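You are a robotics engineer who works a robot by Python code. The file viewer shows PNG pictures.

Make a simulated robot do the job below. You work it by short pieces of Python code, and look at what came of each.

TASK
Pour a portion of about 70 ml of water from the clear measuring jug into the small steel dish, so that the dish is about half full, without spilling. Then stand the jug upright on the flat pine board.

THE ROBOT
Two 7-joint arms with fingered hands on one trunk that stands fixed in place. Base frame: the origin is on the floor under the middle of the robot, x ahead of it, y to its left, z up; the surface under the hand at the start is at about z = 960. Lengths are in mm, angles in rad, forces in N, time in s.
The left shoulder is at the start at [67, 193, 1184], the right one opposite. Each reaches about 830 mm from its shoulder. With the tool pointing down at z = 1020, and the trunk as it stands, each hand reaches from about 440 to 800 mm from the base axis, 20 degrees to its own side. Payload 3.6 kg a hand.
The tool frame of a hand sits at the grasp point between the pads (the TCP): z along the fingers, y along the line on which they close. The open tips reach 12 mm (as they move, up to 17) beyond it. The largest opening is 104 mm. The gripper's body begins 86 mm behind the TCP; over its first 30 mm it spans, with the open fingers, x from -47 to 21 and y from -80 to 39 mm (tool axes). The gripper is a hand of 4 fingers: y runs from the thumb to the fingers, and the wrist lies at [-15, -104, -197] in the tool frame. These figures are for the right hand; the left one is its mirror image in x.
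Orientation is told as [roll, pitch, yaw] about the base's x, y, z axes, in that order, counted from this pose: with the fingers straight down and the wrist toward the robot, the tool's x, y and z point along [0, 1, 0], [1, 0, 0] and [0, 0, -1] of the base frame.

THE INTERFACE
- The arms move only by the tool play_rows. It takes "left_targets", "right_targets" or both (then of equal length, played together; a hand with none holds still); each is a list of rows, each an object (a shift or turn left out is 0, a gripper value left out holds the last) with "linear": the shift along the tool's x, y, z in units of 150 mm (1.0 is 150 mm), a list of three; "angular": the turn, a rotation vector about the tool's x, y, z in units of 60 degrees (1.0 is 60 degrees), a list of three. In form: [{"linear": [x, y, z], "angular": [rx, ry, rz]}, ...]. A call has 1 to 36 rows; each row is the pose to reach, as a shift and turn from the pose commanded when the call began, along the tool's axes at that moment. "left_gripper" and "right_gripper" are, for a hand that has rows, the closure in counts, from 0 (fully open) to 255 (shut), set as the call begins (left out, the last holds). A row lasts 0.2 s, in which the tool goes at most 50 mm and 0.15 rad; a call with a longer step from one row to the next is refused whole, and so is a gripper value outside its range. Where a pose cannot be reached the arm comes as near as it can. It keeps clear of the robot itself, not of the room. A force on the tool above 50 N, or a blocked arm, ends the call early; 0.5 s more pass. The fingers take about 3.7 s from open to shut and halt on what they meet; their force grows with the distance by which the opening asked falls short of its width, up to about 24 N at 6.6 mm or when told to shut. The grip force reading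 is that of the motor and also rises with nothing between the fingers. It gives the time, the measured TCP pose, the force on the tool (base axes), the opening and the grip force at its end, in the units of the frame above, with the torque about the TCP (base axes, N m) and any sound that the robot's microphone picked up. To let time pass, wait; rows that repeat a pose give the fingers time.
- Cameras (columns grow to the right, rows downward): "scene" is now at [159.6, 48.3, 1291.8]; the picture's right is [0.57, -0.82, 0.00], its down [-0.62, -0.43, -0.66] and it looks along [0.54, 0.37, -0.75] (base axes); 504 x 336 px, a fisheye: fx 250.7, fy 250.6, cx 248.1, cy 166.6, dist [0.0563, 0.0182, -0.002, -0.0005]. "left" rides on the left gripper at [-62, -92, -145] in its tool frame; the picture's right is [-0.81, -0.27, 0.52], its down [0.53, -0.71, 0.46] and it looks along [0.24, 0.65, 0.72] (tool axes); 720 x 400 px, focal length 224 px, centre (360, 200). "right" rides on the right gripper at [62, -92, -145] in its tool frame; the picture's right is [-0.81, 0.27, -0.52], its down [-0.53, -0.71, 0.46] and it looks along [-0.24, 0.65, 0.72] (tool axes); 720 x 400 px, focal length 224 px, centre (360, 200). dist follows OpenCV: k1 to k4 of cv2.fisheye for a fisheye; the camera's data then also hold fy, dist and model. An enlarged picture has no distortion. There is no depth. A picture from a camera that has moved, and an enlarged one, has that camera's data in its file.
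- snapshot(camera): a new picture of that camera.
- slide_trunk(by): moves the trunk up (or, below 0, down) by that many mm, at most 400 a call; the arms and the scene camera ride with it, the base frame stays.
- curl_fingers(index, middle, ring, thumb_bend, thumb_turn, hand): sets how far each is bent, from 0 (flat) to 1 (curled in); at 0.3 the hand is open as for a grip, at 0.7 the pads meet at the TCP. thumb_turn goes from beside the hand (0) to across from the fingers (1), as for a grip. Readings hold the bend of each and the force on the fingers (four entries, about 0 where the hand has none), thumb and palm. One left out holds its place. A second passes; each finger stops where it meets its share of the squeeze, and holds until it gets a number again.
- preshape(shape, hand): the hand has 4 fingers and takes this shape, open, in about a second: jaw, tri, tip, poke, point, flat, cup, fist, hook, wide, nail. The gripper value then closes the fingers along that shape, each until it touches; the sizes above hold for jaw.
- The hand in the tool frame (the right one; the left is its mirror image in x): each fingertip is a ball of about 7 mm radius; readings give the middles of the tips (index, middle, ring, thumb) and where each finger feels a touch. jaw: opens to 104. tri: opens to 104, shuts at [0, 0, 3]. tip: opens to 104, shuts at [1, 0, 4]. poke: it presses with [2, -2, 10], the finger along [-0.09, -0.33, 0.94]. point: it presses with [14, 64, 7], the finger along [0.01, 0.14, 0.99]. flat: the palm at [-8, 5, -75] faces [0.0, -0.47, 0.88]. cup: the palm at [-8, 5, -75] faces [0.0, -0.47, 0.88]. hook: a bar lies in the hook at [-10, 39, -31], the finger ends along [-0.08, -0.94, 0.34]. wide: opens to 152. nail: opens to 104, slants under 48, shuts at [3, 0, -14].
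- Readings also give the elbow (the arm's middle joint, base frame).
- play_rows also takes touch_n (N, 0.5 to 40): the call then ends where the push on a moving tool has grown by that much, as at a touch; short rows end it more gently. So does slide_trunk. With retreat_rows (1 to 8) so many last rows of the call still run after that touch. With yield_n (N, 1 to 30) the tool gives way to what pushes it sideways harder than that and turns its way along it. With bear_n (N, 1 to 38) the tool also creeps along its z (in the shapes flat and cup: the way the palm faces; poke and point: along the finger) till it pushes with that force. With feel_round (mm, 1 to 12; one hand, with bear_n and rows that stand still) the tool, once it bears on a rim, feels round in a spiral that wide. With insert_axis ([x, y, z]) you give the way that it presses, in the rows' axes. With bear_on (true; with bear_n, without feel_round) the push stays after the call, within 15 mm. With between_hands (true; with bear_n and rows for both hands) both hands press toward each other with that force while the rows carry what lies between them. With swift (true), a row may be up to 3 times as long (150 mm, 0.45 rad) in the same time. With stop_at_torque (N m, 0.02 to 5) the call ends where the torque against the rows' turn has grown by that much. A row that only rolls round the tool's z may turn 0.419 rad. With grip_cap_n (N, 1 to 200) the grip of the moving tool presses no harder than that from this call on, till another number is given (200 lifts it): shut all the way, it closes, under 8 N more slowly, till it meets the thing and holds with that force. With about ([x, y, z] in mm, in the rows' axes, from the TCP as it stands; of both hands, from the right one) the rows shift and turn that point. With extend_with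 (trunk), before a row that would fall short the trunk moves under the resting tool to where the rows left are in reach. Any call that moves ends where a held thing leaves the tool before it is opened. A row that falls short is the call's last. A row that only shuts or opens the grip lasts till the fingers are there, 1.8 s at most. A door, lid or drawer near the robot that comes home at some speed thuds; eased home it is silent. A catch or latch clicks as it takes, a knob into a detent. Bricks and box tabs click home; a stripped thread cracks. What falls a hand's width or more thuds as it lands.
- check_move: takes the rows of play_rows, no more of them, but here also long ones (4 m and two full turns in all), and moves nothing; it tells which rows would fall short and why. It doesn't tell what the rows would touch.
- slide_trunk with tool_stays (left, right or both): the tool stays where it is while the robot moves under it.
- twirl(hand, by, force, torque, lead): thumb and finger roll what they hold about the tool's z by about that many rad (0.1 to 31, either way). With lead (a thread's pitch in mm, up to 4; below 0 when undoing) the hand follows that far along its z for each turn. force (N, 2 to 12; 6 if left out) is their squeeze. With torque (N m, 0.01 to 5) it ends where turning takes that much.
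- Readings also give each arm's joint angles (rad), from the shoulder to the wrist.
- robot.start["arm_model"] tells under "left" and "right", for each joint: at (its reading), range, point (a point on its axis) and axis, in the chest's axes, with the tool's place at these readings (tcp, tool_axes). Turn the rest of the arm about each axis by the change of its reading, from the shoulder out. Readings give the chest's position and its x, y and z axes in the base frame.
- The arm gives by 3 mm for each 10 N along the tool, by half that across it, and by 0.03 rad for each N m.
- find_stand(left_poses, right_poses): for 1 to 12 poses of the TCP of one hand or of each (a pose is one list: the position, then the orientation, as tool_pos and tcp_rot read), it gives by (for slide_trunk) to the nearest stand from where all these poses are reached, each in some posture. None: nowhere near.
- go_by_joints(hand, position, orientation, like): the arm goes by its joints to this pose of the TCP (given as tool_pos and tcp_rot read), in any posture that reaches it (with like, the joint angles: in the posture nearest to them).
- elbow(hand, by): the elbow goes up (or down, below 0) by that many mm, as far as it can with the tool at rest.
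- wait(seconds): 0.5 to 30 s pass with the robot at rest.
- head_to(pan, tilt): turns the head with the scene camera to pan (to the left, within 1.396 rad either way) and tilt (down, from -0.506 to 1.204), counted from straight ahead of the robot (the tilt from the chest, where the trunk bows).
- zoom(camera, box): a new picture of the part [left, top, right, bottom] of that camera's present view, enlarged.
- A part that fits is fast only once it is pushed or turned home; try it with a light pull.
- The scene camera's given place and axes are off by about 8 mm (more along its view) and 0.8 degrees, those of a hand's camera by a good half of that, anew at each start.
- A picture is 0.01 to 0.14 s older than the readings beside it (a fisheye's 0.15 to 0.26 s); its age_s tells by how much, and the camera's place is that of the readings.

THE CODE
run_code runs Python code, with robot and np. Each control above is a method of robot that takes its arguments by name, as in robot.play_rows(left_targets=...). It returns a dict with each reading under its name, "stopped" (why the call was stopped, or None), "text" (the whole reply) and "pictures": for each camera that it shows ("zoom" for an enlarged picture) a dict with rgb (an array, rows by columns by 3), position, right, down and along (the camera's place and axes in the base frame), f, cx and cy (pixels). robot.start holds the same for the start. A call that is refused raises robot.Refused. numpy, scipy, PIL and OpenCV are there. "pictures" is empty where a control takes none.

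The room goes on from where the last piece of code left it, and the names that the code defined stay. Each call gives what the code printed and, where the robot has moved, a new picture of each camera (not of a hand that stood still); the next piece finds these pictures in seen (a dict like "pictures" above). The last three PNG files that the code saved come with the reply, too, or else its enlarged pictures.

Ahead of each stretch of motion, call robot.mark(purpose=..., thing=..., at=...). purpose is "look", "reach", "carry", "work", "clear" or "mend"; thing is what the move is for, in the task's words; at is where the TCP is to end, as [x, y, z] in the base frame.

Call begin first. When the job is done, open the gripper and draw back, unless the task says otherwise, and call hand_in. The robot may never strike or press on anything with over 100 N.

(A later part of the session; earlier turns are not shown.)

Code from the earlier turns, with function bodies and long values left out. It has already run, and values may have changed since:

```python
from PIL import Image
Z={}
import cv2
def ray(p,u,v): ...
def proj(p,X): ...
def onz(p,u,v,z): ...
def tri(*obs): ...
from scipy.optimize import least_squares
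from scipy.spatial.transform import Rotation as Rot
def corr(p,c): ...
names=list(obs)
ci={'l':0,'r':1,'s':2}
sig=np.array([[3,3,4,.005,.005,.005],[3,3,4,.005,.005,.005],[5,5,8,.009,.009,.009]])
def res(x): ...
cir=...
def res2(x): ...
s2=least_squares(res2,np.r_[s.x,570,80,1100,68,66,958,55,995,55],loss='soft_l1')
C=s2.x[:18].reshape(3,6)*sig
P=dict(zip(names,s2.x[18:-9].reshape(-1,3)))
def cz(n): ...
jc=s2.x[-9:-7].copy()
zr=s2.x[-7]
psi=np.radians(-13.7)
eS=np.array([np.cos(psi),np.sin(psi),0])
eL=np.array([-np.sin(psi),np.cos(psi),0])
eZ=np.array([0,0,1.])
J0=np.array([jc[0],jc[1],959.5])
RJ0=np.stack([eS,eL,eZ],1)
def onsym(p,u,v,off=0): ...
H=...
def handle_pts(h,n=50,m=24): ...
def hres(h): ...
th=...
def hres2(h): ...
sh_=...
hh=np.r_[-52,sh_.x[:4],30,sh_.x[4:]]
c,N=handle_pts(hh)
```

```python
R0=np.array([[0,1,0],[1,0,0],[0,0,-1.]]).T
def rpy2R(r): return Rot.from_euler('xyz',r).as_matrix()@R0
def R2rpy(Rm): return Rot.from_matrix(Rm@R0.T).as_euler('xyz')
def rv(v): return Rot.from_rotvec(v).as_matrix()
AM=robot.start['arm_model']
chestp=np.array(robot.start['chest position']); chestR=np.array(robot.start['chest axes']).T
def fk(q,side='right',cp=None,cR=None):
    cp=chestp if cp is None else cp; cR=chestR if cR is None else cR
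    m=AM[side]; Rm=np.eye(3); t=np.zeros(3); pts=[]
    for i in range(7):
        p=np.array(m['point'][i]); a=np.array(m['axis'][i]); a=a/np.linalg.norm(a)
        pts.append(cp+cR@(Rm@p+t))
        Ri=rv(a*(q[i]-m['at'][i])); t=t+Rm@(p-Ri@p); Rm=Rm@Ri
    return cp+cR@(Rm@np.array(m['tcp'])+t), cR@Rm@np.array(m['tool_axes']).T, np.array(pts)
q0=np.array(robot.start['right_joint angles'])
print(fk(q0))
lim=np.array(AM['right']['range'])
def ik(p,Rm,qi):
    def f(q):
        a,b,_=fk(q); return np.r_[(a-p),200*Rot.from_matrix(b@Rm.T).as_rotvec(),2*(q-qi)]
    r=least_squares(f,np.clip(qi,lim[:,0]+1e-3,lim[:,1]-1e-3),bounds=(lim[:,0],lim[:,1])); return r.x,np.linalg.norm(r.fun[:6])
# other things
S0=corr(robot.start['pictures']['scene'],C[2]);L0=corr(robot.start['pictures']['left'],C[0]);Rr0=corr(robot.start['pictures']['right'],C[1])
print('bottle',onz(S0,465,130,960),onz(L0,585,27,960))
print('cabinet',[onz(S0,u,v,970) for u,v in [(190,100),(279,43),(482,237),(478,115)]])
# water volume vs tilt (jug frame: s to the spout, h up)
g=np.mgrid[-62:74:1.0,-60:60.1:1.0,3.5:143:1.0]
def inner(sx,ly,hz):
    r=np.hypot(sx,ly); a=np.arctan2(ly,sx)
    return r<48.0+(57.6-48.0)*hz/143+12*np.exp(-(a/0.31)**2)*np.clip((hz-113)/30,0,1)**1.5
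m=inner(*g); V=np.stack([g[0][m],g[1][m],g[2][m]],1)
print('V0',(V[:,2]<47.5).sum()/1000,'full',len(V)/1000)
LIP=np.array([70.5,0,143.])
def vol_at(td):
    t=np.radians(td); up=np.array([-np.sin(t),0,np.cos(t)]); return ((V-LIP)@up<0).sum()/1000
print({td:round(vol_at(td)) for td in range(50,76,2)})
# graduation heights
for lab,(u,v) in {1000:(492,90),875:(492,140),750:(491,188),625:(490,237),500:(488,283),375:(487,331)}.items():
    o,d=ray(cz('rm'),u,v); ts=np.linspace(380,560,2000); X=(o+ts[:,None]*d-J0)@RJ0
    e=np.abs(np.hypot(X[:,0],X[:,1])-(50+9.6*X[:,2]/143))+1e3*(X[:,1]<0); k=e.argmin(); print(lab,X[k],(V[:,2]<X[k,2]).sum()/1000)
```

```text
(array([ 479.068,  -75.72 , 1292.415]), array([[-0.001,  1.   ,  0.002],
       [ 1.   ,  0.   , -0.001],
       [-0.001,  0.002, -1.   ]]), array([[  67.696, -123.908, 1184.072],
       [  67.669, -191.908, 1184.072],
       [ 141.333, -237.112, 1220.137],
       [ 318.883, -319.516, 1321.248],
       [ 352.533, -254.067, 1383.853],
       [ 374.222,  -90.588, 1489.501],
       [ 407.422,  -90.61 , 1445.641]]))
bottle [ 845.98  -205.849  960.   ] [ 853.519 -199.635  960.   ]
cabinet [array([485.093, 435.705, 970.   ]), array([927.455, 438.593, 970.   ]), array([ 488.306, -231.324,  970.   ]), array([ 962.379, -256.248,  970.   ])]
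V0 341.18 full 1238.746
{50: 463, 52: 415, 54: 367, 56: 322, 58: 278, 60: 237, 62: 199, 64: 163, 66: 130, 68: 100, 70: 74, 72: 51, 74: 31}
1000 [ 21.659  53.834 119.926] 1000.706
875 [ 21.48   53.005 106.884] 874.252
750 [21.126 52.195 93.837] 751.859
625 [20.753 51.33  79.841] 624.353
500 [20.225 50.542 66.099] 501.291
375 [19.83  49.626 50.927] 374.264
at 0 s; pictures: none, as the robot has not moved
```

```python
def Rz(d): return rv([0,0,np.radians(d)])
def Ry(d): return rv([0,np.radians(d),0])
def grasp_in_jug(gam=110,h=92,depth=12,yoff=0,pitch=0):
    z=np.array([np.cos(np.radians(gam)),np.sin(np.radians(gam)),0]); x=np.array([0,0,1.]); y=np.cross(z,x)
    Rg=np.stack([x,y,z],1)@Ry(-pitch)
    return np.array([0,0,h])+depth*z+yoff*y,Rg
Gp,GR=grasp_in_jug()
def tool_from_jug(Jp,JR): return Jp+JR@Gp,JR@GR
def jug_by_lip(lip,yaw,tilt):
    JR=Rz(yaw)@Ry(tilt); return np.array(lip)-JR@LIP,JR
DC=np.mean([P['d%d'%i] for i in range(4)],0); BC=np.mean([P[k] for k in ('bFL','bFR','bNR','bNL')],0)
print(DC,BC)
cmd=[np.array(robot.start['right_tool_pos'],float),rpy2R(robot.start['right_tcp_rot'])]
def rows_of(poses,base=None):
    p0,Rb=cmd if base is None else base
    return [dict(linear=list(map(float,Rb.T@(p-p0)/150)),angular=list(map(float,Rot.from_matrix(Rb.T@Rm).as_rotvec()/np.radians(60)))) for p,Rm in poses]
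def lerp(A,B,t,tr=None):
    tr=t if tr is None else tr
    return A[0]+(B[0]-A[0])*t, A[1]@rv(tr*Rot.from_matrix(A[1].T@B[1]).as_rotvec())
grasp=tool_from_jug(J0,RJ0)
pre=(grasp[0]-110*grasp[1][:,2]+[0,0,15],grasp[1])
print(grasp,pre)
def dirv(d): return np.array([np.cos(np.radians(d)),np.sin(np.radians(d)),0])
for yaw in (-14,-25,-35):
    lip=DC-18*dirv(yaw); lip[2]=1040
    seq=[pre,grasp,(grasp[0]+[0,0,30],grasp[1]),tool_from_jug(*jug_by_lip(lip+[0,0,40]-20*dirv(yaw),yaw,35)),tool_from_jug(*jug_by_lip(lip,yaw,60)),tool_from_jug(np.array([640,200,1010.]),Rz(-40)),tool_from_jug(BC+[0,0,25]-30*dirv(-10.5),Rz(-55)),tool_from_jug(BC-30*dirv(-10.5),Rz(-55))]
    q=q0.copy(); A=tuple(cmd)
    print('yaw',yaw)
    for B in seq:
        for t in np.linspace(0,1,8)[1:]: q,e=ik(*lerp(A,B,t),q)
        pts=fk(q)[2]; print(B[0],q,round(e,1),'el',pts[3],'wr',pts[5],round(np.linalg.norm(pts[5]-pts[1]))); A=B
    print(robot.check_move(right_targets=rows_of(seq))['text'])
```

```text
[789.707 131.546 978.679] [670.155 312.584 976.993]
(array([ 575.402,  103.777, 1051.5  ]), array([[ 0.   ,  0.994, -0.11 ],
       [ 0.   ,  0.11 ,  0.994],
       [ 1.   ,  0.   ,  0.   ]])) (array([ 587.473,   -5.559, 1066.5  ]), array([[ 0.   ,  0.994, -0.11 ],
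       [ 0.   ,  0.11 ,  0.994],
       [ 1.   ,  0.   ,  0.   ]]))
yaw -14
[ 587.473   -5.559 1066.5  ] [ 1.132  0.555 -0.599  1.613 -1.287  0.566 -2.539] 0.0 el [ 255.415 -342.431  983.31 ] wr [ 505.191 -213.067 1051.533] 458
[ 575.402  103.777 1051.5  ] [ 1.2    0.39  -0.816  1.606 -1.63   0.366 -2.261] 0.0 el [ 280.781 -291.133  976.836] wr [ 493.169 -103.753 1036.471] 459
[ 575.402  103.777 1081.5  ] [ 1.249  0.401 -0.811  1.651 -1.749  0.395 -2.088] 0.0 el [ 289.929 -294.475  988.394] wr [ 493.163 -103.75  1066.471] 450
[ 667.884  173.542 1081.014] [ 1.487  0.065 -0.797  1.064 -1.616  0.591 -1.779] 0.0 el [ 344.565 -191.552 1037.323] wr [ 581.577  -32.81  1086.341] 547
[ 695.92   166.551 1079.109] [ 1.591 -0.003 -0.753  0.815 -1.486  0.773 -1.547] 0.0 el [ 358.102 -171.275 1068.187] wr [ 614.875  -41.113 1098.22 ] 574
[ 644.104  211.276 1102.   ] [ 1.06  -0.401 -0.322  1.397 -2.862  0.53  -1.943] 12.5 el [248.954 -61.619 964.148] wr [ 489.317   50.204 1080.316] 497
[ 647.541  327.881 1093.993] [ 1.349 -0.401 -0.581  0.893 -2.862  0.204 -1.639] 88.6 el [ 299.992  -55.411 1024.074] wr [ 519.907  128.056 1065.911] 566
[ 647.541  327.881 1068.993] [ 1.297 -0.401 -0.576  0.877 -2.862  0.14  -1.681] 87.1 el [ 291.442  -55.524 1012.23 ] wr [ 514.765  126.751 1038.231] 568
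right hand would fall short: row 7, 8 (row 7: joint 2 at its end (1 is at the shoulder); short by 6.0 mm and 0.017 rad; the last pose is in reach with the trunk moved by -100.0 mm; with extend_with the robot looks for a place from which the rows are in reach)
right fingertips at the last pose, as now bent (base frame): [[697.0, 298.0, 1074.0], [699.0, 298.0, 1057.0], [697.0, 295.0, 1040.0], [601.0, 364.0, 1068.0]]
yaw -25
[ 587.473   -5.559 1066.5  ] [ 1.132  0.555 -0.599  1.613 -1.287  0.566 -2.539] 0.0 el [ 255.415 -342.431  983.31 ] wr [ 505.191 -213.067 1051.533] 458
[ 575.402  103.777 1051.5  ] [ 1.2    0.39  -0.816  1.606 -1.63   0.366 -2.261] 0.0 el [ 280.781 -291.133  976.836] wr [ 493.169 -103.753 1036.471] 459
[ 575.402  103.777 1081.5  ] [ 1.249  0.401 -0.811  1.651 -1.749  0.395 -2.088] 0.0 el [ 289.929 -294.475  988.394] wr [ 493.163 -103.75  1066.471] 450
[ 678.135  196.015 1081.014] [ 1.382 -0.064 -0.668  1.148 -2.226  0.555 -1.366] 0.0 el [ 327.284 -154.17  1012.66 ] wr [ 554.054    9.914 1086.324] 536
[ 704.323  183.803 1079.109] [ 1.455 -0.111 -0.557  0.979 -2.051  0.711 -1.199] 0.0 el [ 338.56  -142.145 1034.581] wr [ 585.143   -4.582 1098.209] 557
[ 644.104  211.276 1102.   ] [ 1.06  -0.401 -0.322  1.397 -2.862  0.53  -1.943] 12.5 el [248.954 -61.619 964.148] wr [ 489.317   50.205 1080.315] 497
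[ 647.541  327.881 1093.993] [ 1.349 -0.401 -0.581  0.893 -2.862  0.204 -1.639] 88.6 el [ 299.992  -55.411 1024.074] wr [ 519.907  128.056 1065.911] 566
[ 647.541  327.881 1068.993] [ 1.297 -0.401 -0.576  0.877 -2.862  0.14  -1.681] 87.1 el [ 291.442  -55.524 1012.23 ] wr [ 514.765  126.751 1038.231] 568
right hand would fall short: row 7, 8 (row 7: joint 2, 7 at its end (1 is at the shoulder); short by 6.0 mm and 0.017 rad; the last pose is in reach with the trunk moved by -100.0 mm; with extend_with the robot looks for a place from which the rows are in reach)
right fingertips at the last pose, as now bent (base frame): [[697.0, 298.0, 1074.0], [699.0, 298.0, 1057.0], [697.0, 295.0, 1040.0], [601.0, 364.0, 1068.0]]
yaw -35
[ 587.473   -5.559 1066.5  ] [ 1.132  0.555 -0.599  1.613 -1.287  0.566 -2.539] 0.0 el [ 255.415 -342.431  983.31 ] wr [ 505.191 -213.067 1051.533] 458
[ 575.402  103.777 1051.5  ] [ 1.2    0.39  -0.816  1.606 -1.63   0.366 -2.261] 0.0 el [ 280.781 -291.133  976.836] wr [ 493.169 -103.753 1036.471] 459
[ 575.402  103.777 1081.5  ] [ 1.249  0.401 -0.811  1.651 -1.749  0.395 -2.088] 0.0 el [ 289.929 -294.475  988.394] wr [ 493.163 -103.75  1066.471] 450
[ 691.025  214.41  1081.014] [ 1.283 -0.286 -0.447  1.132 -2.724  0.588 -1.227] 0.0 el [ 301.085  -92.076 1000.344] wr [ 536.517   52.677 1086.32 ] 538
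[ 714.694  197.836 1079.109] [ 1.353 -0.32  -0.295  1.02  -2.558  0.725 -1.067] 0.0 el [ 312.567  -85.773 1019.859] wr [ 564.613   33.008 1098.205] 552
[ 644.104  211.276 1102.   ] [ 1.06  -0.401 -0.322  1.397 -2.862  0.53  -1.943] 12.5 el [248.954 -61.619 964.148] wr [ 489.317   50.206 1080.313] 497
[ 647.541  327.881 1093.993] [ 1.349 -0.401 -0.581  0.893 -2.862  0.204 -1.639] 88.6 el [ 299.992  -55.411 1024.074] wr [ 519.907  128.056 1065.911] 566
[ 647.541  327.881 1068.993] [ 1.297 -0.401 -0.576  0.877 -2.862  0.14  -1.681] 87.1 el [ 291.442  -55.524 1012.23 ] wr [ 514.765  126.751 1038.231] 568
right hand would fall short: row 7, 8 (row 7: joint 2 at its end (1 is at the shoulder); short by 6.0 mm and 0.017 rad; the last pose is in reach with the trunk moved by -100.0 mm; with extend_with the robot looks for a place from which the rows are in reach)
right fingertips at the last pose, as now bent (base frame): [[697.0, 298.0, 1074.0], [699.0, 298.0, 1057.0], [697.0, 295.0, 1040.0], [601.0, 364.0, 1068.0]]
at 0 s; pictures: scene
```

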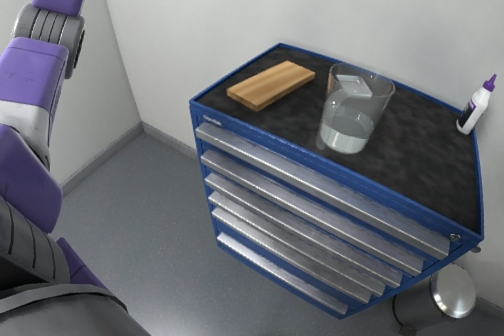

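```python
qL0=np.array(robot.start['left_joint angles'])
def ik(p,Rm,qi,side='left'):
    def f(q):
        a,b,_=fk(q,side); return np.r_[(a-p),200*Rot.from_matrix(b@Rm.T).as_rotvec(),2*(q-qi)]
    r=least_squares(f,np.clip(qi,lim[:,0]+1e-3,lim[:,1]-1e-3),bounds=(lim[:,0],lim[:,1])); return r.x,np.linalg.norm(r.fun[:6])
def graspL(gam=110,h=92,depth=12,yoff=0,pitch=0):
    z=np.array([np.cos(np.radians(gam)),-np.sin(np.radians(gam)),0]); x=np.array([0,0,-1.]); y=np.cross(z,x)
    return np.array([0,0,h])+depth*z+yoff*y,np.stack([x,y,z],1)@Ry(pitch)
cmdL=[np.array(robot.start['left_tool_pos'],float),rpy2R(robot.start['left_tcp_rot'])]
for gam in (105,112):
    Gp,GR=graspL(gam,h=95)
    grasp=tool_from_jug(J0,RJ0)
    pre=(grasp[0]-100*Rz(8)@grasp[1][:,2]+[0,0,20],Rz(8)@grasp[1])
    yaw=34.7
    lip=DC-18*dirv(yaw); lip[2]=1040
    seq=[lerp(cmdL,pre,.5),pre,grasp,(grasp[0]+[0,0,30],grasp[1]),tool_from_jug(*jug_by_lip(lip+[0,0,40]-20*dirv(yaw),yaw,35)),tool_from_jug(*jug_by_lip(lip,yaw,60)),tool_from_jug(np.array([660,180,1010.]),Rz(40)),tool_from_jug(BC+[0,0,25],Rz(45)),tool_from_jug(BC,Rz(45))]
    seq.append((seq[-1][0]-110*seq[-1][1][:,2],seq[-1][1]))
    q=qL0.copy(); A=tuple(cmdL)
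    print('gam',gam)
    for B in seq:
        for t in np.linspace(0,1,8)[1:]: q,e=ik(*lerp(A,B,t),q)
        pts=fk(q,'left')[2]; print(B[0],q,round(e,1),'el',pts[3],'wr',pts[5],round(np.linalg.norm(pts[5]-pts[1]))); A=B
    print(robot.check_move(left_targets=rows_of(seq,cmdL))['text'])
```

```text
gam 105
[ 545.652  264.334 1166.6  ] [ 1.564  0.909 -0.33   1.442  1.67  -1.599  0.519] 0.0 el [ 257.668  433.485 1117.343] wr [ 479.864  429.031 1302.896] 489
[ 606.304  174.868 1074.5  ] [ 1.33   0.49  -0.171  0.923  2.003 -1.457  0.211] 0.0 el [ 297.316  335.608 1025.12 ] wr [ 578.309  396.273 1059.476] 563
[ 570.957   81.324 1054.5  ] [ 1.224  0.383 -0.239  1.13   1.98  -1.391  0.264] 0.0 el [288.645 303.398 990.937] wr [ 574.062  304.47  1039.472] 538
[ 570.957   81.324 1084.5  ] [ 1.254  0.398 -0.239  1.182  1.98  -1.379  0.343] 0.0 el [293.278 307.716 998.967] wr [ 574.059  304.469 1069.473] 531
[ 692.859   50.386 1082.899] [ 1.161  0.306 -0.323  1.557  0.909 -0.813  1.807] 0.0 el [280.791 278.437 970.572] wr [ 528.385  201.09  1099.181] 468
[ 717.074   67.154 1079.745] [ 1.265  0.272 -0.256  1.381  1.053 -1.007  2.028] 0.0 el [303.804 270.01  992.723] wr [ 562.048  224.388 1115.415] 500
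[ 665.071  169.124 1105.   ] [ 1.015  0.6   -0.245  1.683  1.124 -0.515  1.229] 0.0 el [227.984 363.649 975.472] wr [ 487.052  303.706 1089.995] 444
[ 676.155  302.192 1096.993] [ 0.997  0.717 -0.081  1.451  1.586 -0.562  0.782] 0.0 el [212.217 396.613 994.339] wr [ 487.092  420.763 1081.98 ] 488
[ 676.155  302.192 1071.993] [ 0.962  0.678 -0.057  1.418  1.636 -0.561  0.674] 0.0 el [209.12  387.781 983.082] wr [ 487.098  420.773 1056.974] 494
[ 621.155  397.454 1071.993] [ 0.817  0.774  0.2    1.363  1.867 -0.763  0.475] 0.0 el [169.536 415.484 987.924] wr [ 432.1    516.037 1056.971] 503
every row is in reach
left fingertips at the last pose, as now bent (base frame): [[673.0, 424.0, 1078.0], [674.0, 424.0, 1061.0], [673.0, 428.0, 1044.0], [571.0, 367.0, 1072.0]]
gam 112
[ 550.6    262.222 1166.6  ] [ 1.627  0.86  -0.363  1.345  1.671 -1.662  0.455] 0.0 el [ 272.489  422.915 1124.312] wr [ 498.396  429.792 1305.253] 506
[ 616.201  170.644 1074.5  ] [ 1.572  0.41  -0.238  0.491  1.968 -1.66   0.025] 0.0 el [ 338.58   311.167 1079.274] wr [ 615.343  393.8   1059.482] 596
[ 569.717   82.104 1054.5  ] [ 1.333  0.338 -0.256  0.932  1.988 -1.554  0.184] 0.0 el [ 312.003  289.781 1013.037] wr [ 599.996  303.208 1039.469] 562
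[ 569.717   82.104 1084.5  ] [ 1.357  0.351 -0.252  0.994  1.994 -1.54   0.265] 0.0 el [ 314.949  293.732 1019.672] wr [ 599.992  303.208 1069.472] 555
[ 691.658   50.121 1083.696] [ 1.182  0.337 -0.344  1.463  1.19  -0.745  1.585] 0.0 el [283.33  287.288 976.928] wr [ 542.761  217.027 1084.553] 486
[ 716.238   67.141 1080.948] [ 1.264  0.31  -0.298  1.309  1.282 -0.899  1.868] 0.0 el [301.398 280.183 994.125] wr [ 569.728  235.693 1093.338] 512
[ 663.708  168.587 1105.   ] [ 1.048  0.549 -0.171  1.578  1.421 -0.647  0.897] 0.0 el [239.185 351.763 975.004] wr [ 503.423  323.87  1089.994] 464
[ 674.844  301.538 1096.993] [ 1.068  0.635  0.019  1.317  1.687 -0.79   0.577] 0.0 el [233.476 378.66  993.323] wr [ 501.644  442.273 1081.974] 511
[ 674.844  301.538 1071.993] [ 1.038  0.603  0.039  1.281  1.717 -0.793  0.492] 0.0 el [230.615 371.269 984.047] wr [ 501.649  442.279 1056.97 ] 516
[ 631.864  402.793 1071.993] [ 1.009  0.728  0.203  1.116  1.883 -1.009  0.331] 0.0 el [ 210.261  405.197 1002.425] wr [ 458.667  543.534 1056.968] 540
every row is in reach
left fingertips at the last pose, as now bent (base frame): [[686.0, 423.0, 1078.0], [688.0, 423.0, 1061.0], [687.0, 427.0, 1044.0], [578.0, 378.0, 1072.0]]
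at 0 s; pictures: scene
```

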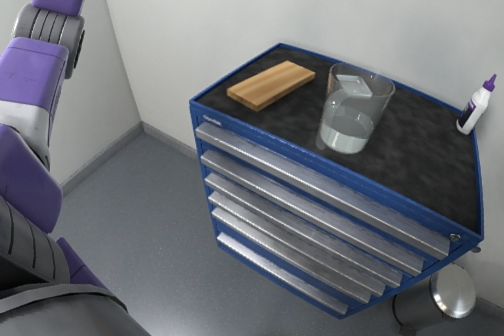

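```python
cmd=cmdL
def ease(t): return 0.5-0.5*np.cos(np.pi*t)
def brief(r):
    for k in ('stopped','time','left_tool_pos','left_tcp_rot','left_force','left_torque','left_finger_gap','left_grip_force','left_bend','left_finger forces','left_fingertips','left_joint angles','left_elbow','chest position'):
        print(k,r.get(k))
    for k in r:
        if k not in robot.start and k!='pictures': print('+',k,r[k])
def play(poses,**kw):
    global cmd,last
    r=robot.play_rows(left_targets=rows_of(poses,cmd),**kw); last=r
    if r['stopped']: cmd=[np.array(r['left_tool_pos'],float),rpy2R(r['left_tcp_rot'])]
    else: cmd=[poses[-1][0].copy(),poses[-1][1].copy()]
    return r
def meas(r): return np.array(r['left_tool_pos'],float),rpy2R(r['left_tcp_rot'])
Gp,GR=graspL(105,h=82,depth=4,pitch=10)
grasp=tool_from_jug(J0,RJ0)
print(grasp)
assert grasp[1][2,2]<0
pre=(grasp[0]-95*grasp[1][:,2]+[0,0,12],Rz(4)@grasp[1])
print(pre, pre[0]+pre[1]@[15,-104,-197])
A=tuple(cmd)
poses=[lerp(A,pre,ease(t)) for t in np.linspace(0,1,19)[1:]]
ck=robot.check_move(left_targets=rows_of(poses,cmd))['text']; print(ck)
if 'every row' in ck:
    robot.mark(purpose='reach',thing='clear measuring jug',at=list(map(float,grasp[0])))
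    r=robot.preshape(shape='wide',hand='left')
    r=play(poses); print(r['text'])
```

```text
(array([ 574.798,   88.341, 1041.5  ]), array([[ 0.083,  0.877, -0.473],
       [ 0.152, -0.48 , -0.864],
       [-0.985,  0.   , -0.174]]))
(array([ 619.726,  170.404, 1069.997]), array([[ 0.073,  0.909, -0.412],
       [ 0.158, -0.418, -0.895],
       [-0.985,  0.   , -0.174]])) [ 607.399  392.485 1089.433]
every row is in reach
left fingertips at the last pose, as now bent (base frame): [[671.0, 143.0, 1075.0], [673.0, 144.0, 1058.0], [676.0, 150.0, 1042.0], [565.0, 194.0, 1070.0]]
time: 4.9
left_tool_pos: [621.1, 170.4, 1070.6]
left_tcp_rot: [-1.397, -0.004, -0.429]
left_force: [0.6, 0.4, 0.3]
left_torque: [0.02, -0.01, 0.03]
left_finger_gap: 152.0
left_grip_force: 0.1
left_shape: wide
left_bend: [0.14, 0.16, 0.13, 0.0, 1.0]
left_finger forces: [0.0, 0.0, 0.0, 0.1, 0.0, 0.0]
left_fingertips: [[-6.8, 82.9, -15.8], [11.0, 82.7, -13.2], [28.4, 82.7, -16.5], [-0.2, -83.2, -14.8]]
left_joint angles: [1.546, 0.504, -0.426, 0.682, 2.04, -1.517, 0.028]
left_elbow: [326.0, 336.2, 1077.6]
right_tool_pos: [478.0, -77.4, 1293.2]
right_tcp_rot: [0.0, 0.0, 0.0]
right_force: [0.4, -0.4, -0.4]
right_torque: [0.0, -0.01, -0.04]
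right_finger_gap: 103.5
right_grip_force: 0.2
right_shape: jaw
right_bend: [0.3, 0.3, 0.3, 0.3, 0.97]
right_finger forces: [0.1, 0.0, 0.0, 0.1, 0.0, 0.0]
right_fingertips: [[6.4, 57.6, 3.3], [-10.7, 59.4, 3.7], [-28.4, 59.3, 0.0], [-0.5, -58.6, 2.6]]
right_joint angles: [2.489, 0.506, -1.119, 1.682, -1.71, 1.941, -2.03]
right_elbow: [319.3, -320.0, 1320.4]
left joints allow a turn about the tool's z of: [0.349, -1.047]
trunk travel left (down, up): [-416.0, 120.0]
chest position: [48.4, -0.5, 1195.0]
chest axes: [[0.8934, 0.0, -0.4493], [0.0, 1.0, 0.0], [0.4493, 0.0, 0.8934]]
head pan, tilt: [0.607, 0.855]
at 5 s; pictures: scene, left
```

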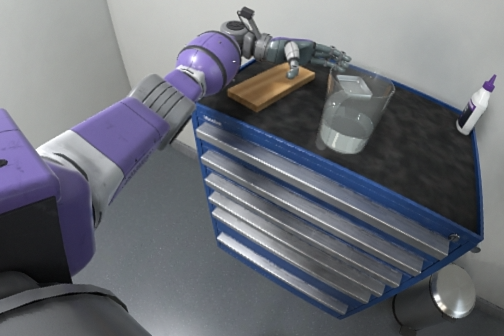

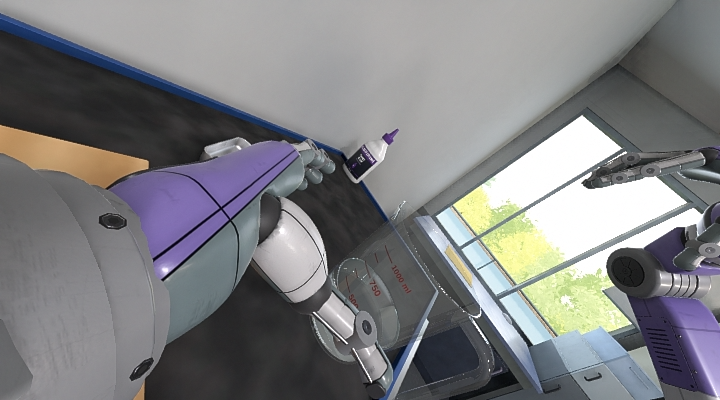

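```python
rpre=last
Z['r2']=robot.zoom(camera='right',box=[0,60,320,260])['pictures']['zoom']
Z['s2']=robot.zoom(camera='scene',box=[160,0,400,170])['pictures']['zoom']
Z['l2']=robot.zoom(camera='left',box=[260,190,540,400])['pictures']['zoom']
Tp,TR=meas(rpre)
for n in ('r2','s2','l2'):
    im=Z[n]['rgb'].copy(); p=cz(n)
    for z,Rk in ((zr,59.55),(960.4,50.5),(1007,51.2)):
        for q in proj(p,np.stack([jc[0]+Rk*np.cos(th),jc[1]+Rk*np.sin(th),0*th+z],1)): cv2.circle(im,tuple(np.round(q).astype(int)),1,(255,255,0),-1)
    for q in proj(p,np.array(rpre['left_fingertips']+[[0,0,0],[8,5,-75],[15,-104,-197]])@TR.T+Tp): cv2.circle(im,tuple(np.round(q).astype(int)),2,(255,0,0),-1)
    Image.fromarray(im).resize((im.shape[1]*2,im.shape[0]*2),Image.LANCZOS).save(f'ov_{n}.png')
```

```text
at 5 s; pictures: ov_r2.png, ov_s2.png, ov_l2.png
```

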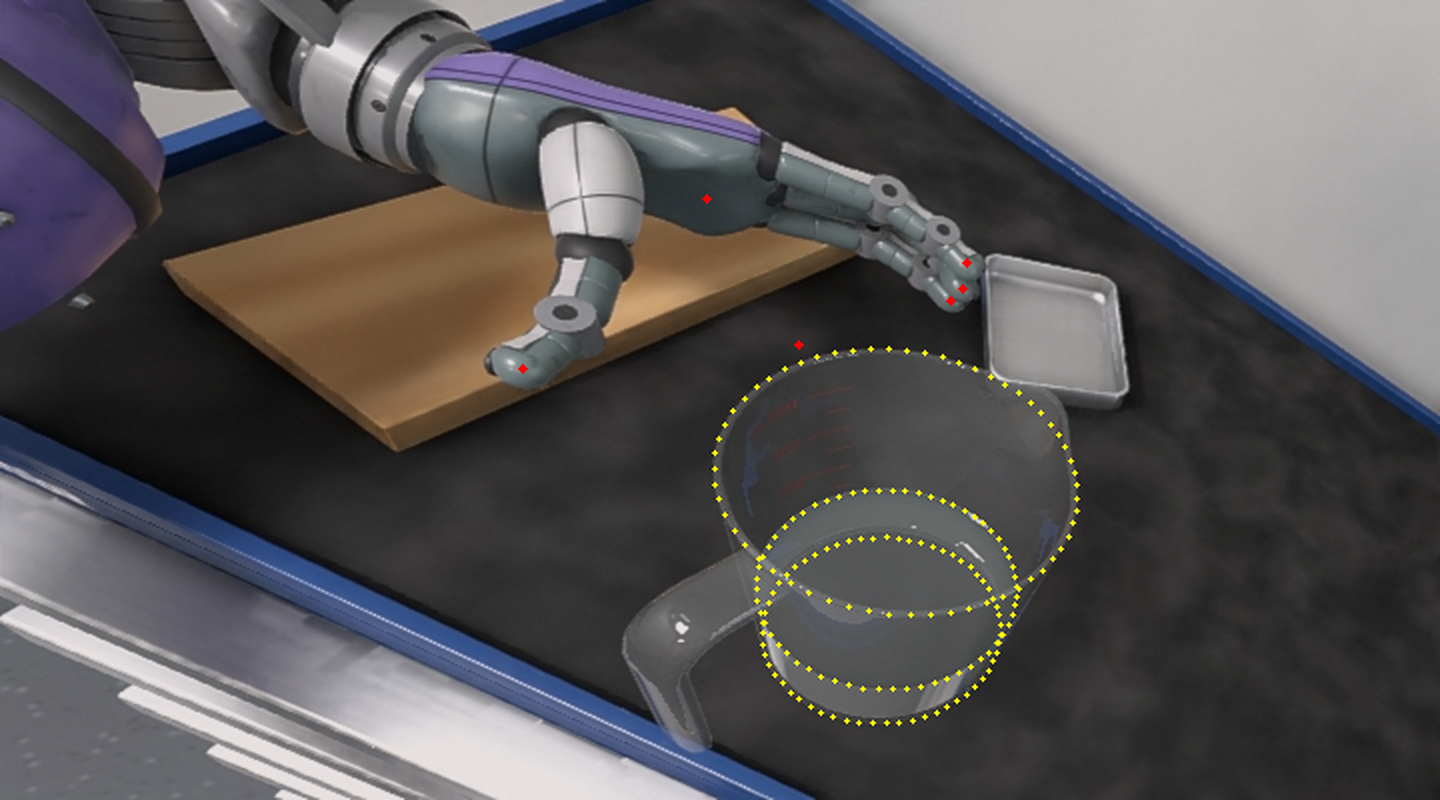

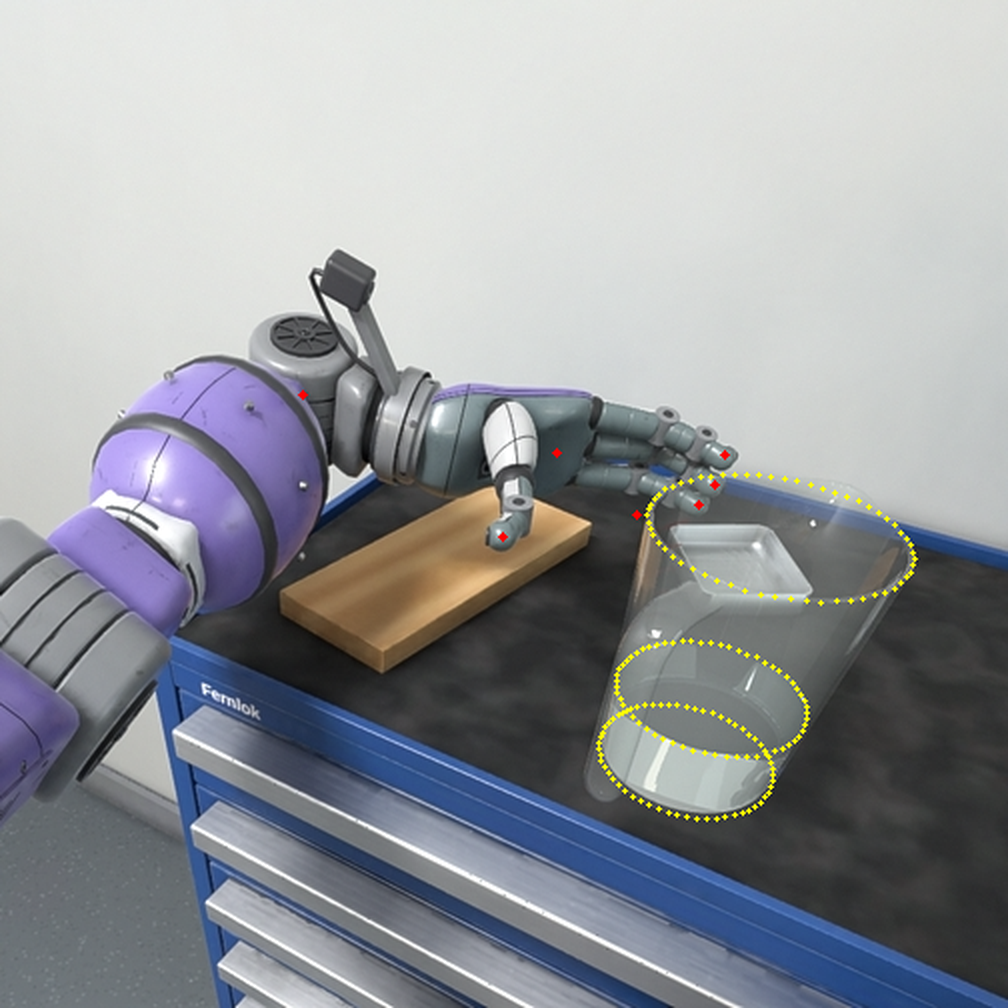

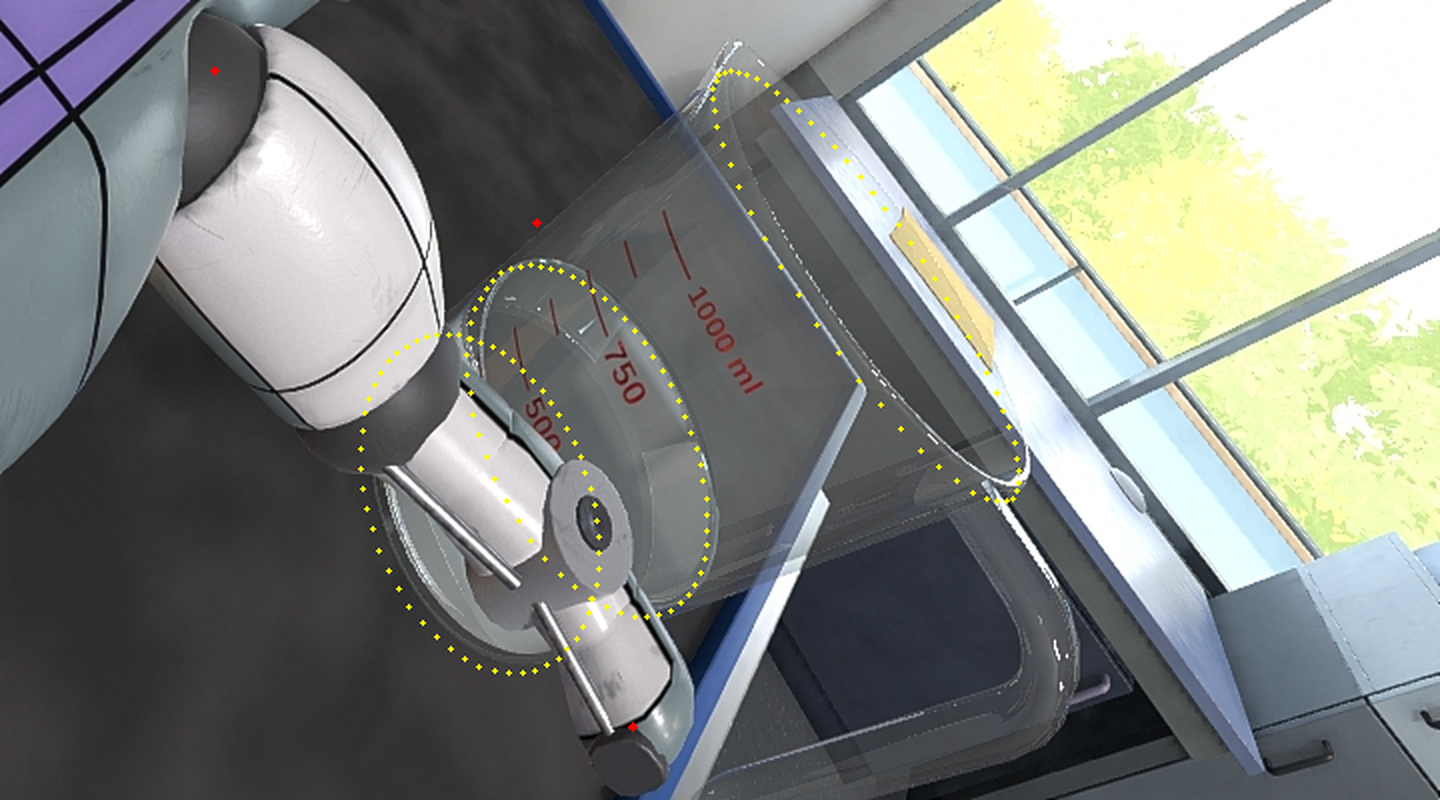

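```python
h2=lambda pts:[((u-0.5)/2,(v-0.5)/2) for u,v in pts]
cir['rimm']['l2']=h2([(760,205),(800,275),(850,345),(900,405),(950,452)])
cir['wat']['l2']=h2([(540,258),(600,285),(660,365),(705,460),(718,540),(700,590)])
cir['base']['l2']=h2([(375,500),(410,585),(460,635),(520,660)])
cir['wat']['sh']=[(290,335),(190,308),(103,235),(150,165),(350,200),(408,275),(360,326)]
grad=list(zip(h2([(664,211),(625,241),(588,270),(551,299),(514,328),(689,279),(607,337)]),[(492,90),(492,140),(491,188),(490,237),(488,283),(374,119),(380,218)]))
tips=np.array(rpre['left_fingertips'])@TR.T+Tp
tipobs={'r2':dict(zip((3,0,2),h2([(516,364),(965,265),(948,295)]))),'s2':dict(zip((3,0,2),h2([(500,536),(725,457),(698,503)])))}
th2=np.linspace(0,2*np.pi,721)
def curve_d(q,pt):
    k=np.argmin(np.linalg.norm(q[:-1]-pt,axis=1)); t=q[k+1]-q[k]; t/=np.linalg.norm(t); e=np.array(pt)-q[k]; return t[0]*e[1]-t[1]*e[0]
def res3(x):
    r=list(res(x[:-9])); C=x[:18].reshape(3,6)*sig
    cc=lambda n:corr(Z[n],C[ci[n[0]]])
    cx,cy,zr,Rr,Rm,zb,Rb,zw,Rw=x[-9:]
    for k,(z,Rk) in dict(rim=(zr,Rr),rimm=(zr,Rm),base=(zb,Rb),wat=(zw,Rw)).items():
        for n,pts in cir[k].items():
            q=proj(cc(n),np.stack([cx+Rk*np.cos(th2),cy+Rk*np.sin(th2),0*th2+z],1))
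            for pt in pts: r.append(curve_d(q,pt)/1.8)
    r.append((zb-1-x[18:-9].reshape(-1,3)[4,2])/1.0)
    for a,b in grad:
        o1,d1=ray(cc('l2'),*a);o2,d2=ray(cc('rm'),*b);n=np.cross(d1,d2);r.append((o1-o2)@n/np.linalg.norm(n)/1.0)
    for n,d in tipobs.items():
        for i,pt in d.items(): r+=list((proj(cc(n),tips[i])[0]-pt)/2.5)
    return np.array(r)
s3=least_squares(res3,s2.x,loss='soft_l1',max_nfev=40)
C=s3.x[:18].reshape(3,6)*sig; P=dict(zip(names,s3.x[18:-9].reshape(-1,3)))
print(s3.cost,C,s3.x[-9:])
for k in P: print(k,P[k])
def ontool(p,u,v,x=0):
    o,d=ray(p,u,v); o=TR.T@(o-Tp); d=TR.T@d; return o+d*(x-o[0])/d[0]
print('thumb axis',[ontool(cz('r2'),*q,2) for q in h2([(580,135),(590,185),(594,240),(580,320),(516,364)])])
print('thumb inner',[ontool(cz('r2'),*q,0) for q in h2([(630,145),(643,190),(637,240),(618,300),(600,350)])])
print('index',[ontool(cz('r2'),*q,-7) for q in h2([(768,158),(885,200),(940,237),(965,265)])])
# forearm bulb
a=ray(cz('s2'),45,240)[1];b=ray(cz('s2'),164,240)[1];cdir=(a+b)/np.linalg.norm(a+b)
el=np.array(rpre['left_elbow']);wr=Tp+TR@[15,-104,-197];o=cz('s2')['position']
ts=np.linspace(0,1,101);X=el+ts[:,None]*(wr-el);dd=np.linalg.norm(np.cross(X-o,cdir),axis=1);k=dd.argmin()
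print('bulb',ts[k],X[k],dd[k],np.linalg.norm(X[k]-o)*np.sin(np.arccos(a@b)/2))
```

```text
45.5417635000826 [[  3.169  -3.809  -0.996  -0.001   0.003  -0.009]
 [  1.315  -1.093  -9.223   0.004  -0.002   0.005]
 [ -5.461   3.328 -15.582   0.001   0.014   0.003]] [ 576.742   90.401 1103.26    60.288   59.62   959.248   51.297 1006.706   51.922]
bFL [799.023 340.748 976.06 ]
bFR [780.39  242.568 976.075]
bNR [543.871 286.277 976.051]
bNL [562.091 384.966 976.029]
bNRb [543.762 286.62  958.396]
bNLb [561.835 385.34  958.411]
bFRb [780.989 242.204 958.483]
d0 [856.422 126.124 977.679]
d1 [774.091  69.244 977.782]
d2 [728.73  134.686 977.79 ]
d3 [810.472 191.78  977.762]
thumb axis [array([   2.   ,  -23.134, -105.525]), array([  2.   , -30.41 , -83.749]), array([  2.   , -40.281, -60.691]), array([  2.   , -59.52 , -29.822]), array([  2.   , -83.702, -18.201])]
thumb inner [array([  0.   , -10.231, -97.842]), array([  0.   , -15.793, -77.643]), array([ -0.   , -28.124, -56.808]), array([  0.   , -45.673, -33.714]), array([  0.   , -60.121, -15.645])]
index [array([ -7.   ,  31.709, -80.87 ]), array([ -7.   ,  66.889, -53.682]), array([ -7.   ,  80.09 , -31.089]), array([ -7.   ,  83.045, -14.95 ])]
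bulb 0.58 [ 489.701  368.854 1084.488] 2.1346236792588518 64.8721429278962
at 5 s; pictures: none, as the robot has not moved
```

```python
Z['l3']=robot.zoom(camera='left',box=[560,130,720,270])['pictures']['zoom']
Z['r3']=robot.zoom(camera='right',box=[80,62,240,165])['pictures']['zoom']
def rectify(p,Tp,TR,x,name,circ=None,sc=4):
    yy,zz=np.meshgrid(np.arange(-110,110,1/sc),np.arange(-130,60,1/sc))
    X=np.stack([0*yy+x,yy,zz],-1).reshape(-1,3)@TR.T+Tp
    q=proj(p,X).reshape(*yy.shape,2).astype(np.float32)
    im=cv2.remap(p['rgb'],q[...,0],q[...,1],cv2.INTER_CUBIC)
    for y in range(-100,101,20):
        cv2.line(im,((y+110)*sc,0),((y+110)*sc,im.shape[0]),(0,160,0),1); cv2.putText(im,str(y),((y+110)*sc+2,12),0,0.4,(255,255,0))
    for z in range(-120,60,20):
        cv2.line(im,(0,(z+130)*sc),(im.shape[1],(z+130)*sc),(0,160,0),1); cv2.putText(im,str(z),(2,(z+130)*sc-2),0,0.4,(255,255,0))
    if circ: cv2.circle(im,(int((circ[0]+110)*sc),int((circ[1]+130)*sc)),int(circ[2]*sc),(255,0,0),1)
    Image.fromarray(im).save(name)
rectify(cz('l3'),np.array(rpre['right_tool_pos']),rpy2R(rpre['right_tcp_rot']),3,'p1.png',(0,-4,56))
rectify(cz('r3'),Tp,TR,0,'p2.png',(0,-4,56))
rectify(corr(seen['left'],C[0]),Tp,TR,0,'a.png',(0,-4,56))
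rectify(corr(robot.start['pictures']['left'],C[0]),np.array(robot.start['left_tool_pos']),rpy2R(robot.start['left_tcp_rot']),0,'b.png',(0,-4,56))
import os
Image.fromarray(np.hstack([np.array(Image.open('a.png')),np.array(Image.open('b.png'))])).save('p3.png'); os.remove('a.png'); os.remove('b.png')
```

```text
at 5 s; pictures: p1.png, p2.png, p3.png
```

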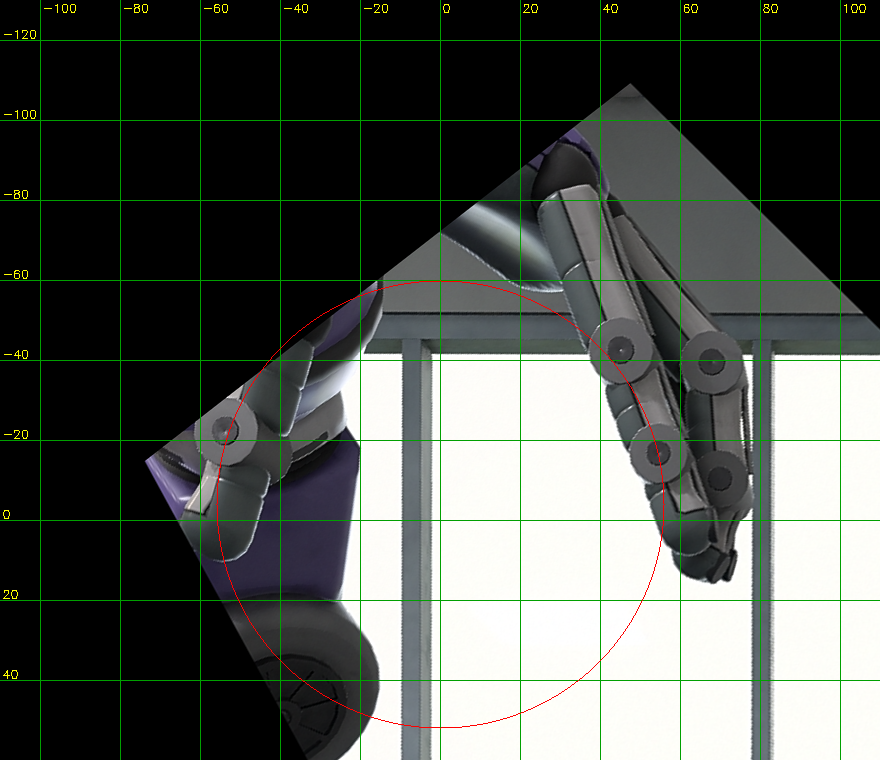

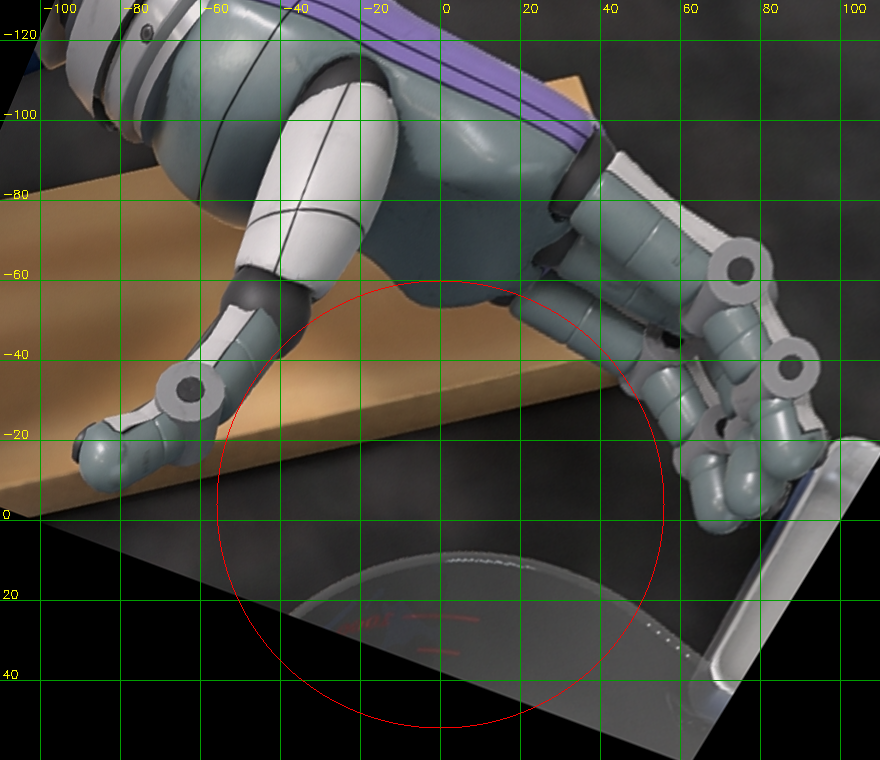

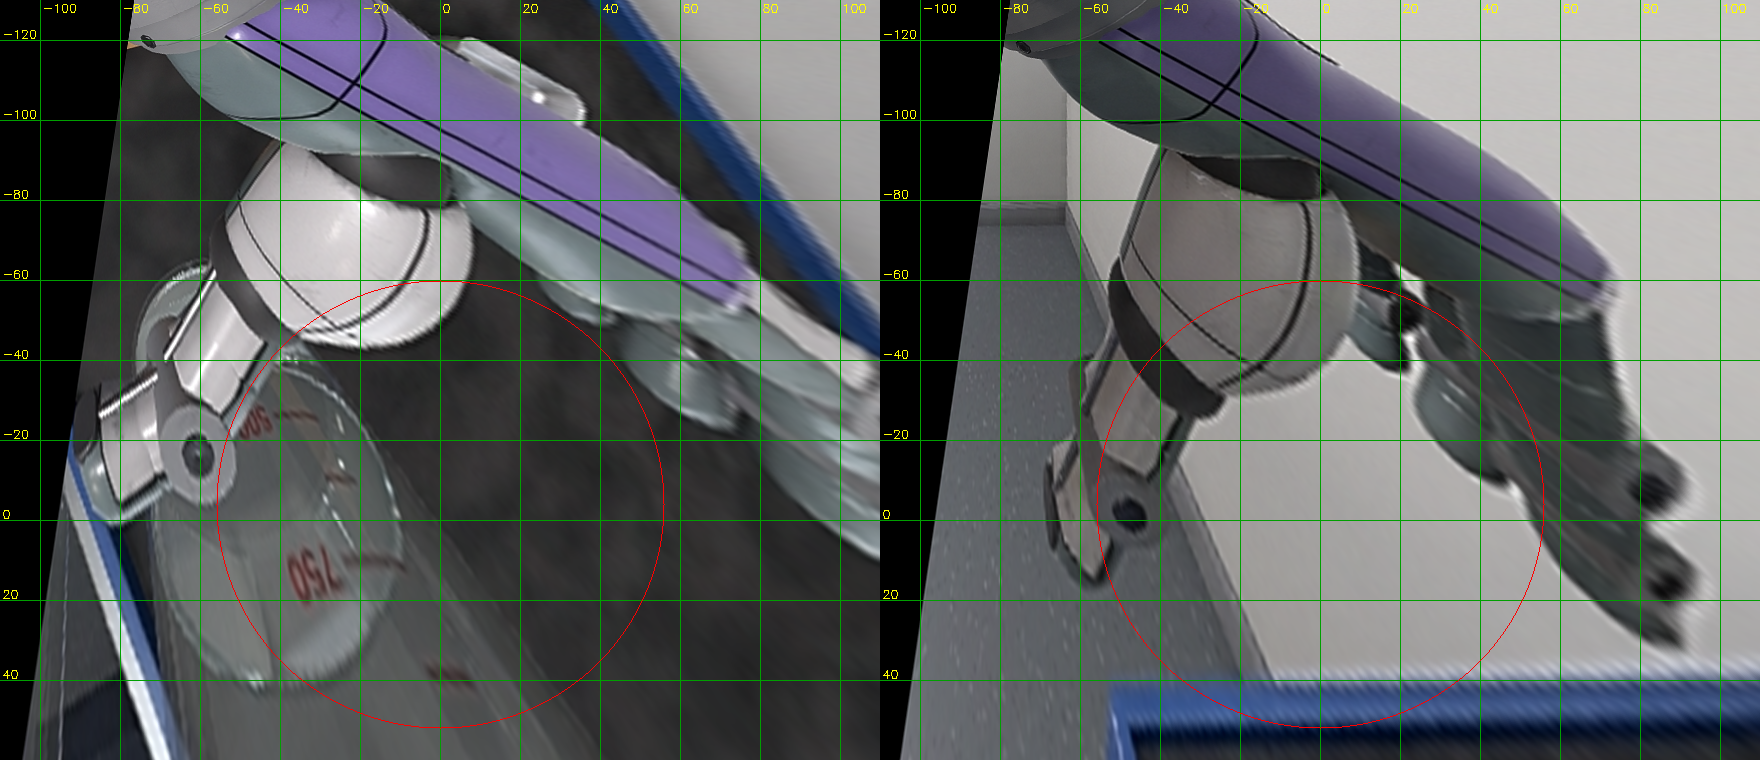

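```python
jc=s3.x[-9:-7].copy(); zr=s3.x[-7]; ZT=958.4
J0=np.array([jc[0],jc[1],ZT])
DC=np.mean([P['d%d'%i] for i in range(4)],0); BC=np.mean([P[k] for k in ('bFL','bFR','bNR','bNL')],0)
Gp,GR=graspL(106,h=90,depth=4,yoff=-3,pitch=8)
grasp=tool_from_jug(J0,RJ0)
A=tuple(cmd)
poses=[lerp(A,grasp,ease(t),ease(min(1,t*1.25))) for t in np.linspace(0,1,12)[1:]]
robot.mark(purpose='reach',thing='clear measuring jug',at=list(map(float,grasp[0])))
r=play(poses); brief(r); print(grasp[0],R2rpy(grasp[1]))
def jugcurves(Jp,JR,n=60):
    th=np.linspace(-np.pi,np.pi,n); rr=60.3+11.7*np.exp(-(th/0.31)**2)
    return [np.stack([rr*np.cos(th),rr*np.sin(th),0*th+144.8],1)@JR.T+Jp,np.stack([51.2*np.cos(th),51.2*np.sin(th),0*th+1],1)@JR.T+Jp]
def ov(n,Jp,JR,extra=None,sc=2):
    p=cz(n); im=cv2.resize(p['rgb'],None,fx=sc,fy=sc,interpolation=cv2.INTER_CUBIC)
    for X in jugcurves(Jp,JR):
        for q in proj(p,X):
            if np.abs(q).max()<5000: cv2.circle(im,tuple(np.round((q+.5)*sc-.5).astype(int)),1,(255,255,0),-1)
    if extra is not None:
        for q in proj(p,extra): cv2.circle(im,tuple(np.round((q+.5)*sc-.5).astype(int)),2,(255,0,0),-1)
    Image.fromarray(im).save(f'ov_{n}.png')
def zoom(n,box):
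    Z[n]=robot.zoom(camera={'l':'left','r':'right','s':'scene'}[n[0]],box=[int(b) for b in box])['pictures']['zoom']; return Z[n]
zoom('r4',[80,110,320,260]);zoom('s4',[190,10,420,190]);zoom('l4',[280,110,640,400])
for n in ('r4','s4','l4'): ov(n,J0,RJ0)
```

```text
stopped None
time 7.4
left_tool_pos [570.7, 89.5, 1049.6]
left_tcp_rot [-1.431, -0.001, -0.521]
left_force [-0.9, -0.1, -0.9]
left_torque [0.01, 0.0, -0.01]
left_finger_gap 152.0
left_grip_force 0.1
left_bend [0.14, 0.16, 0.13, 0.0, 1.0]
left_finger forces [0.1, 0.0, 0.1, 0.0, 0.1, 0.0]
left_fingertips [[-6.8, 82.9, -15.8], [11.0, 82.7, -13.2], [28.4, 82.7, -16.5], [-0.2, -83.2, -14.8]]
left_joint angles [1.314, 0.499, -0.438, 1.115, 2.07, -1.347, 0.182]
left_elbow [293.3, 331.0, 1018.9]
chest position [48.2, -0.3, 1191.5]
+ left joints allow a turn about the tool's z of [0.873, -1.745]
[ 572.154   88.413 1048.4  ] [-1.431  0.    -0.518]
at 7 s; pictures: scene, left, ov_r4.png, ov_s4.png, ov_l4.png
```

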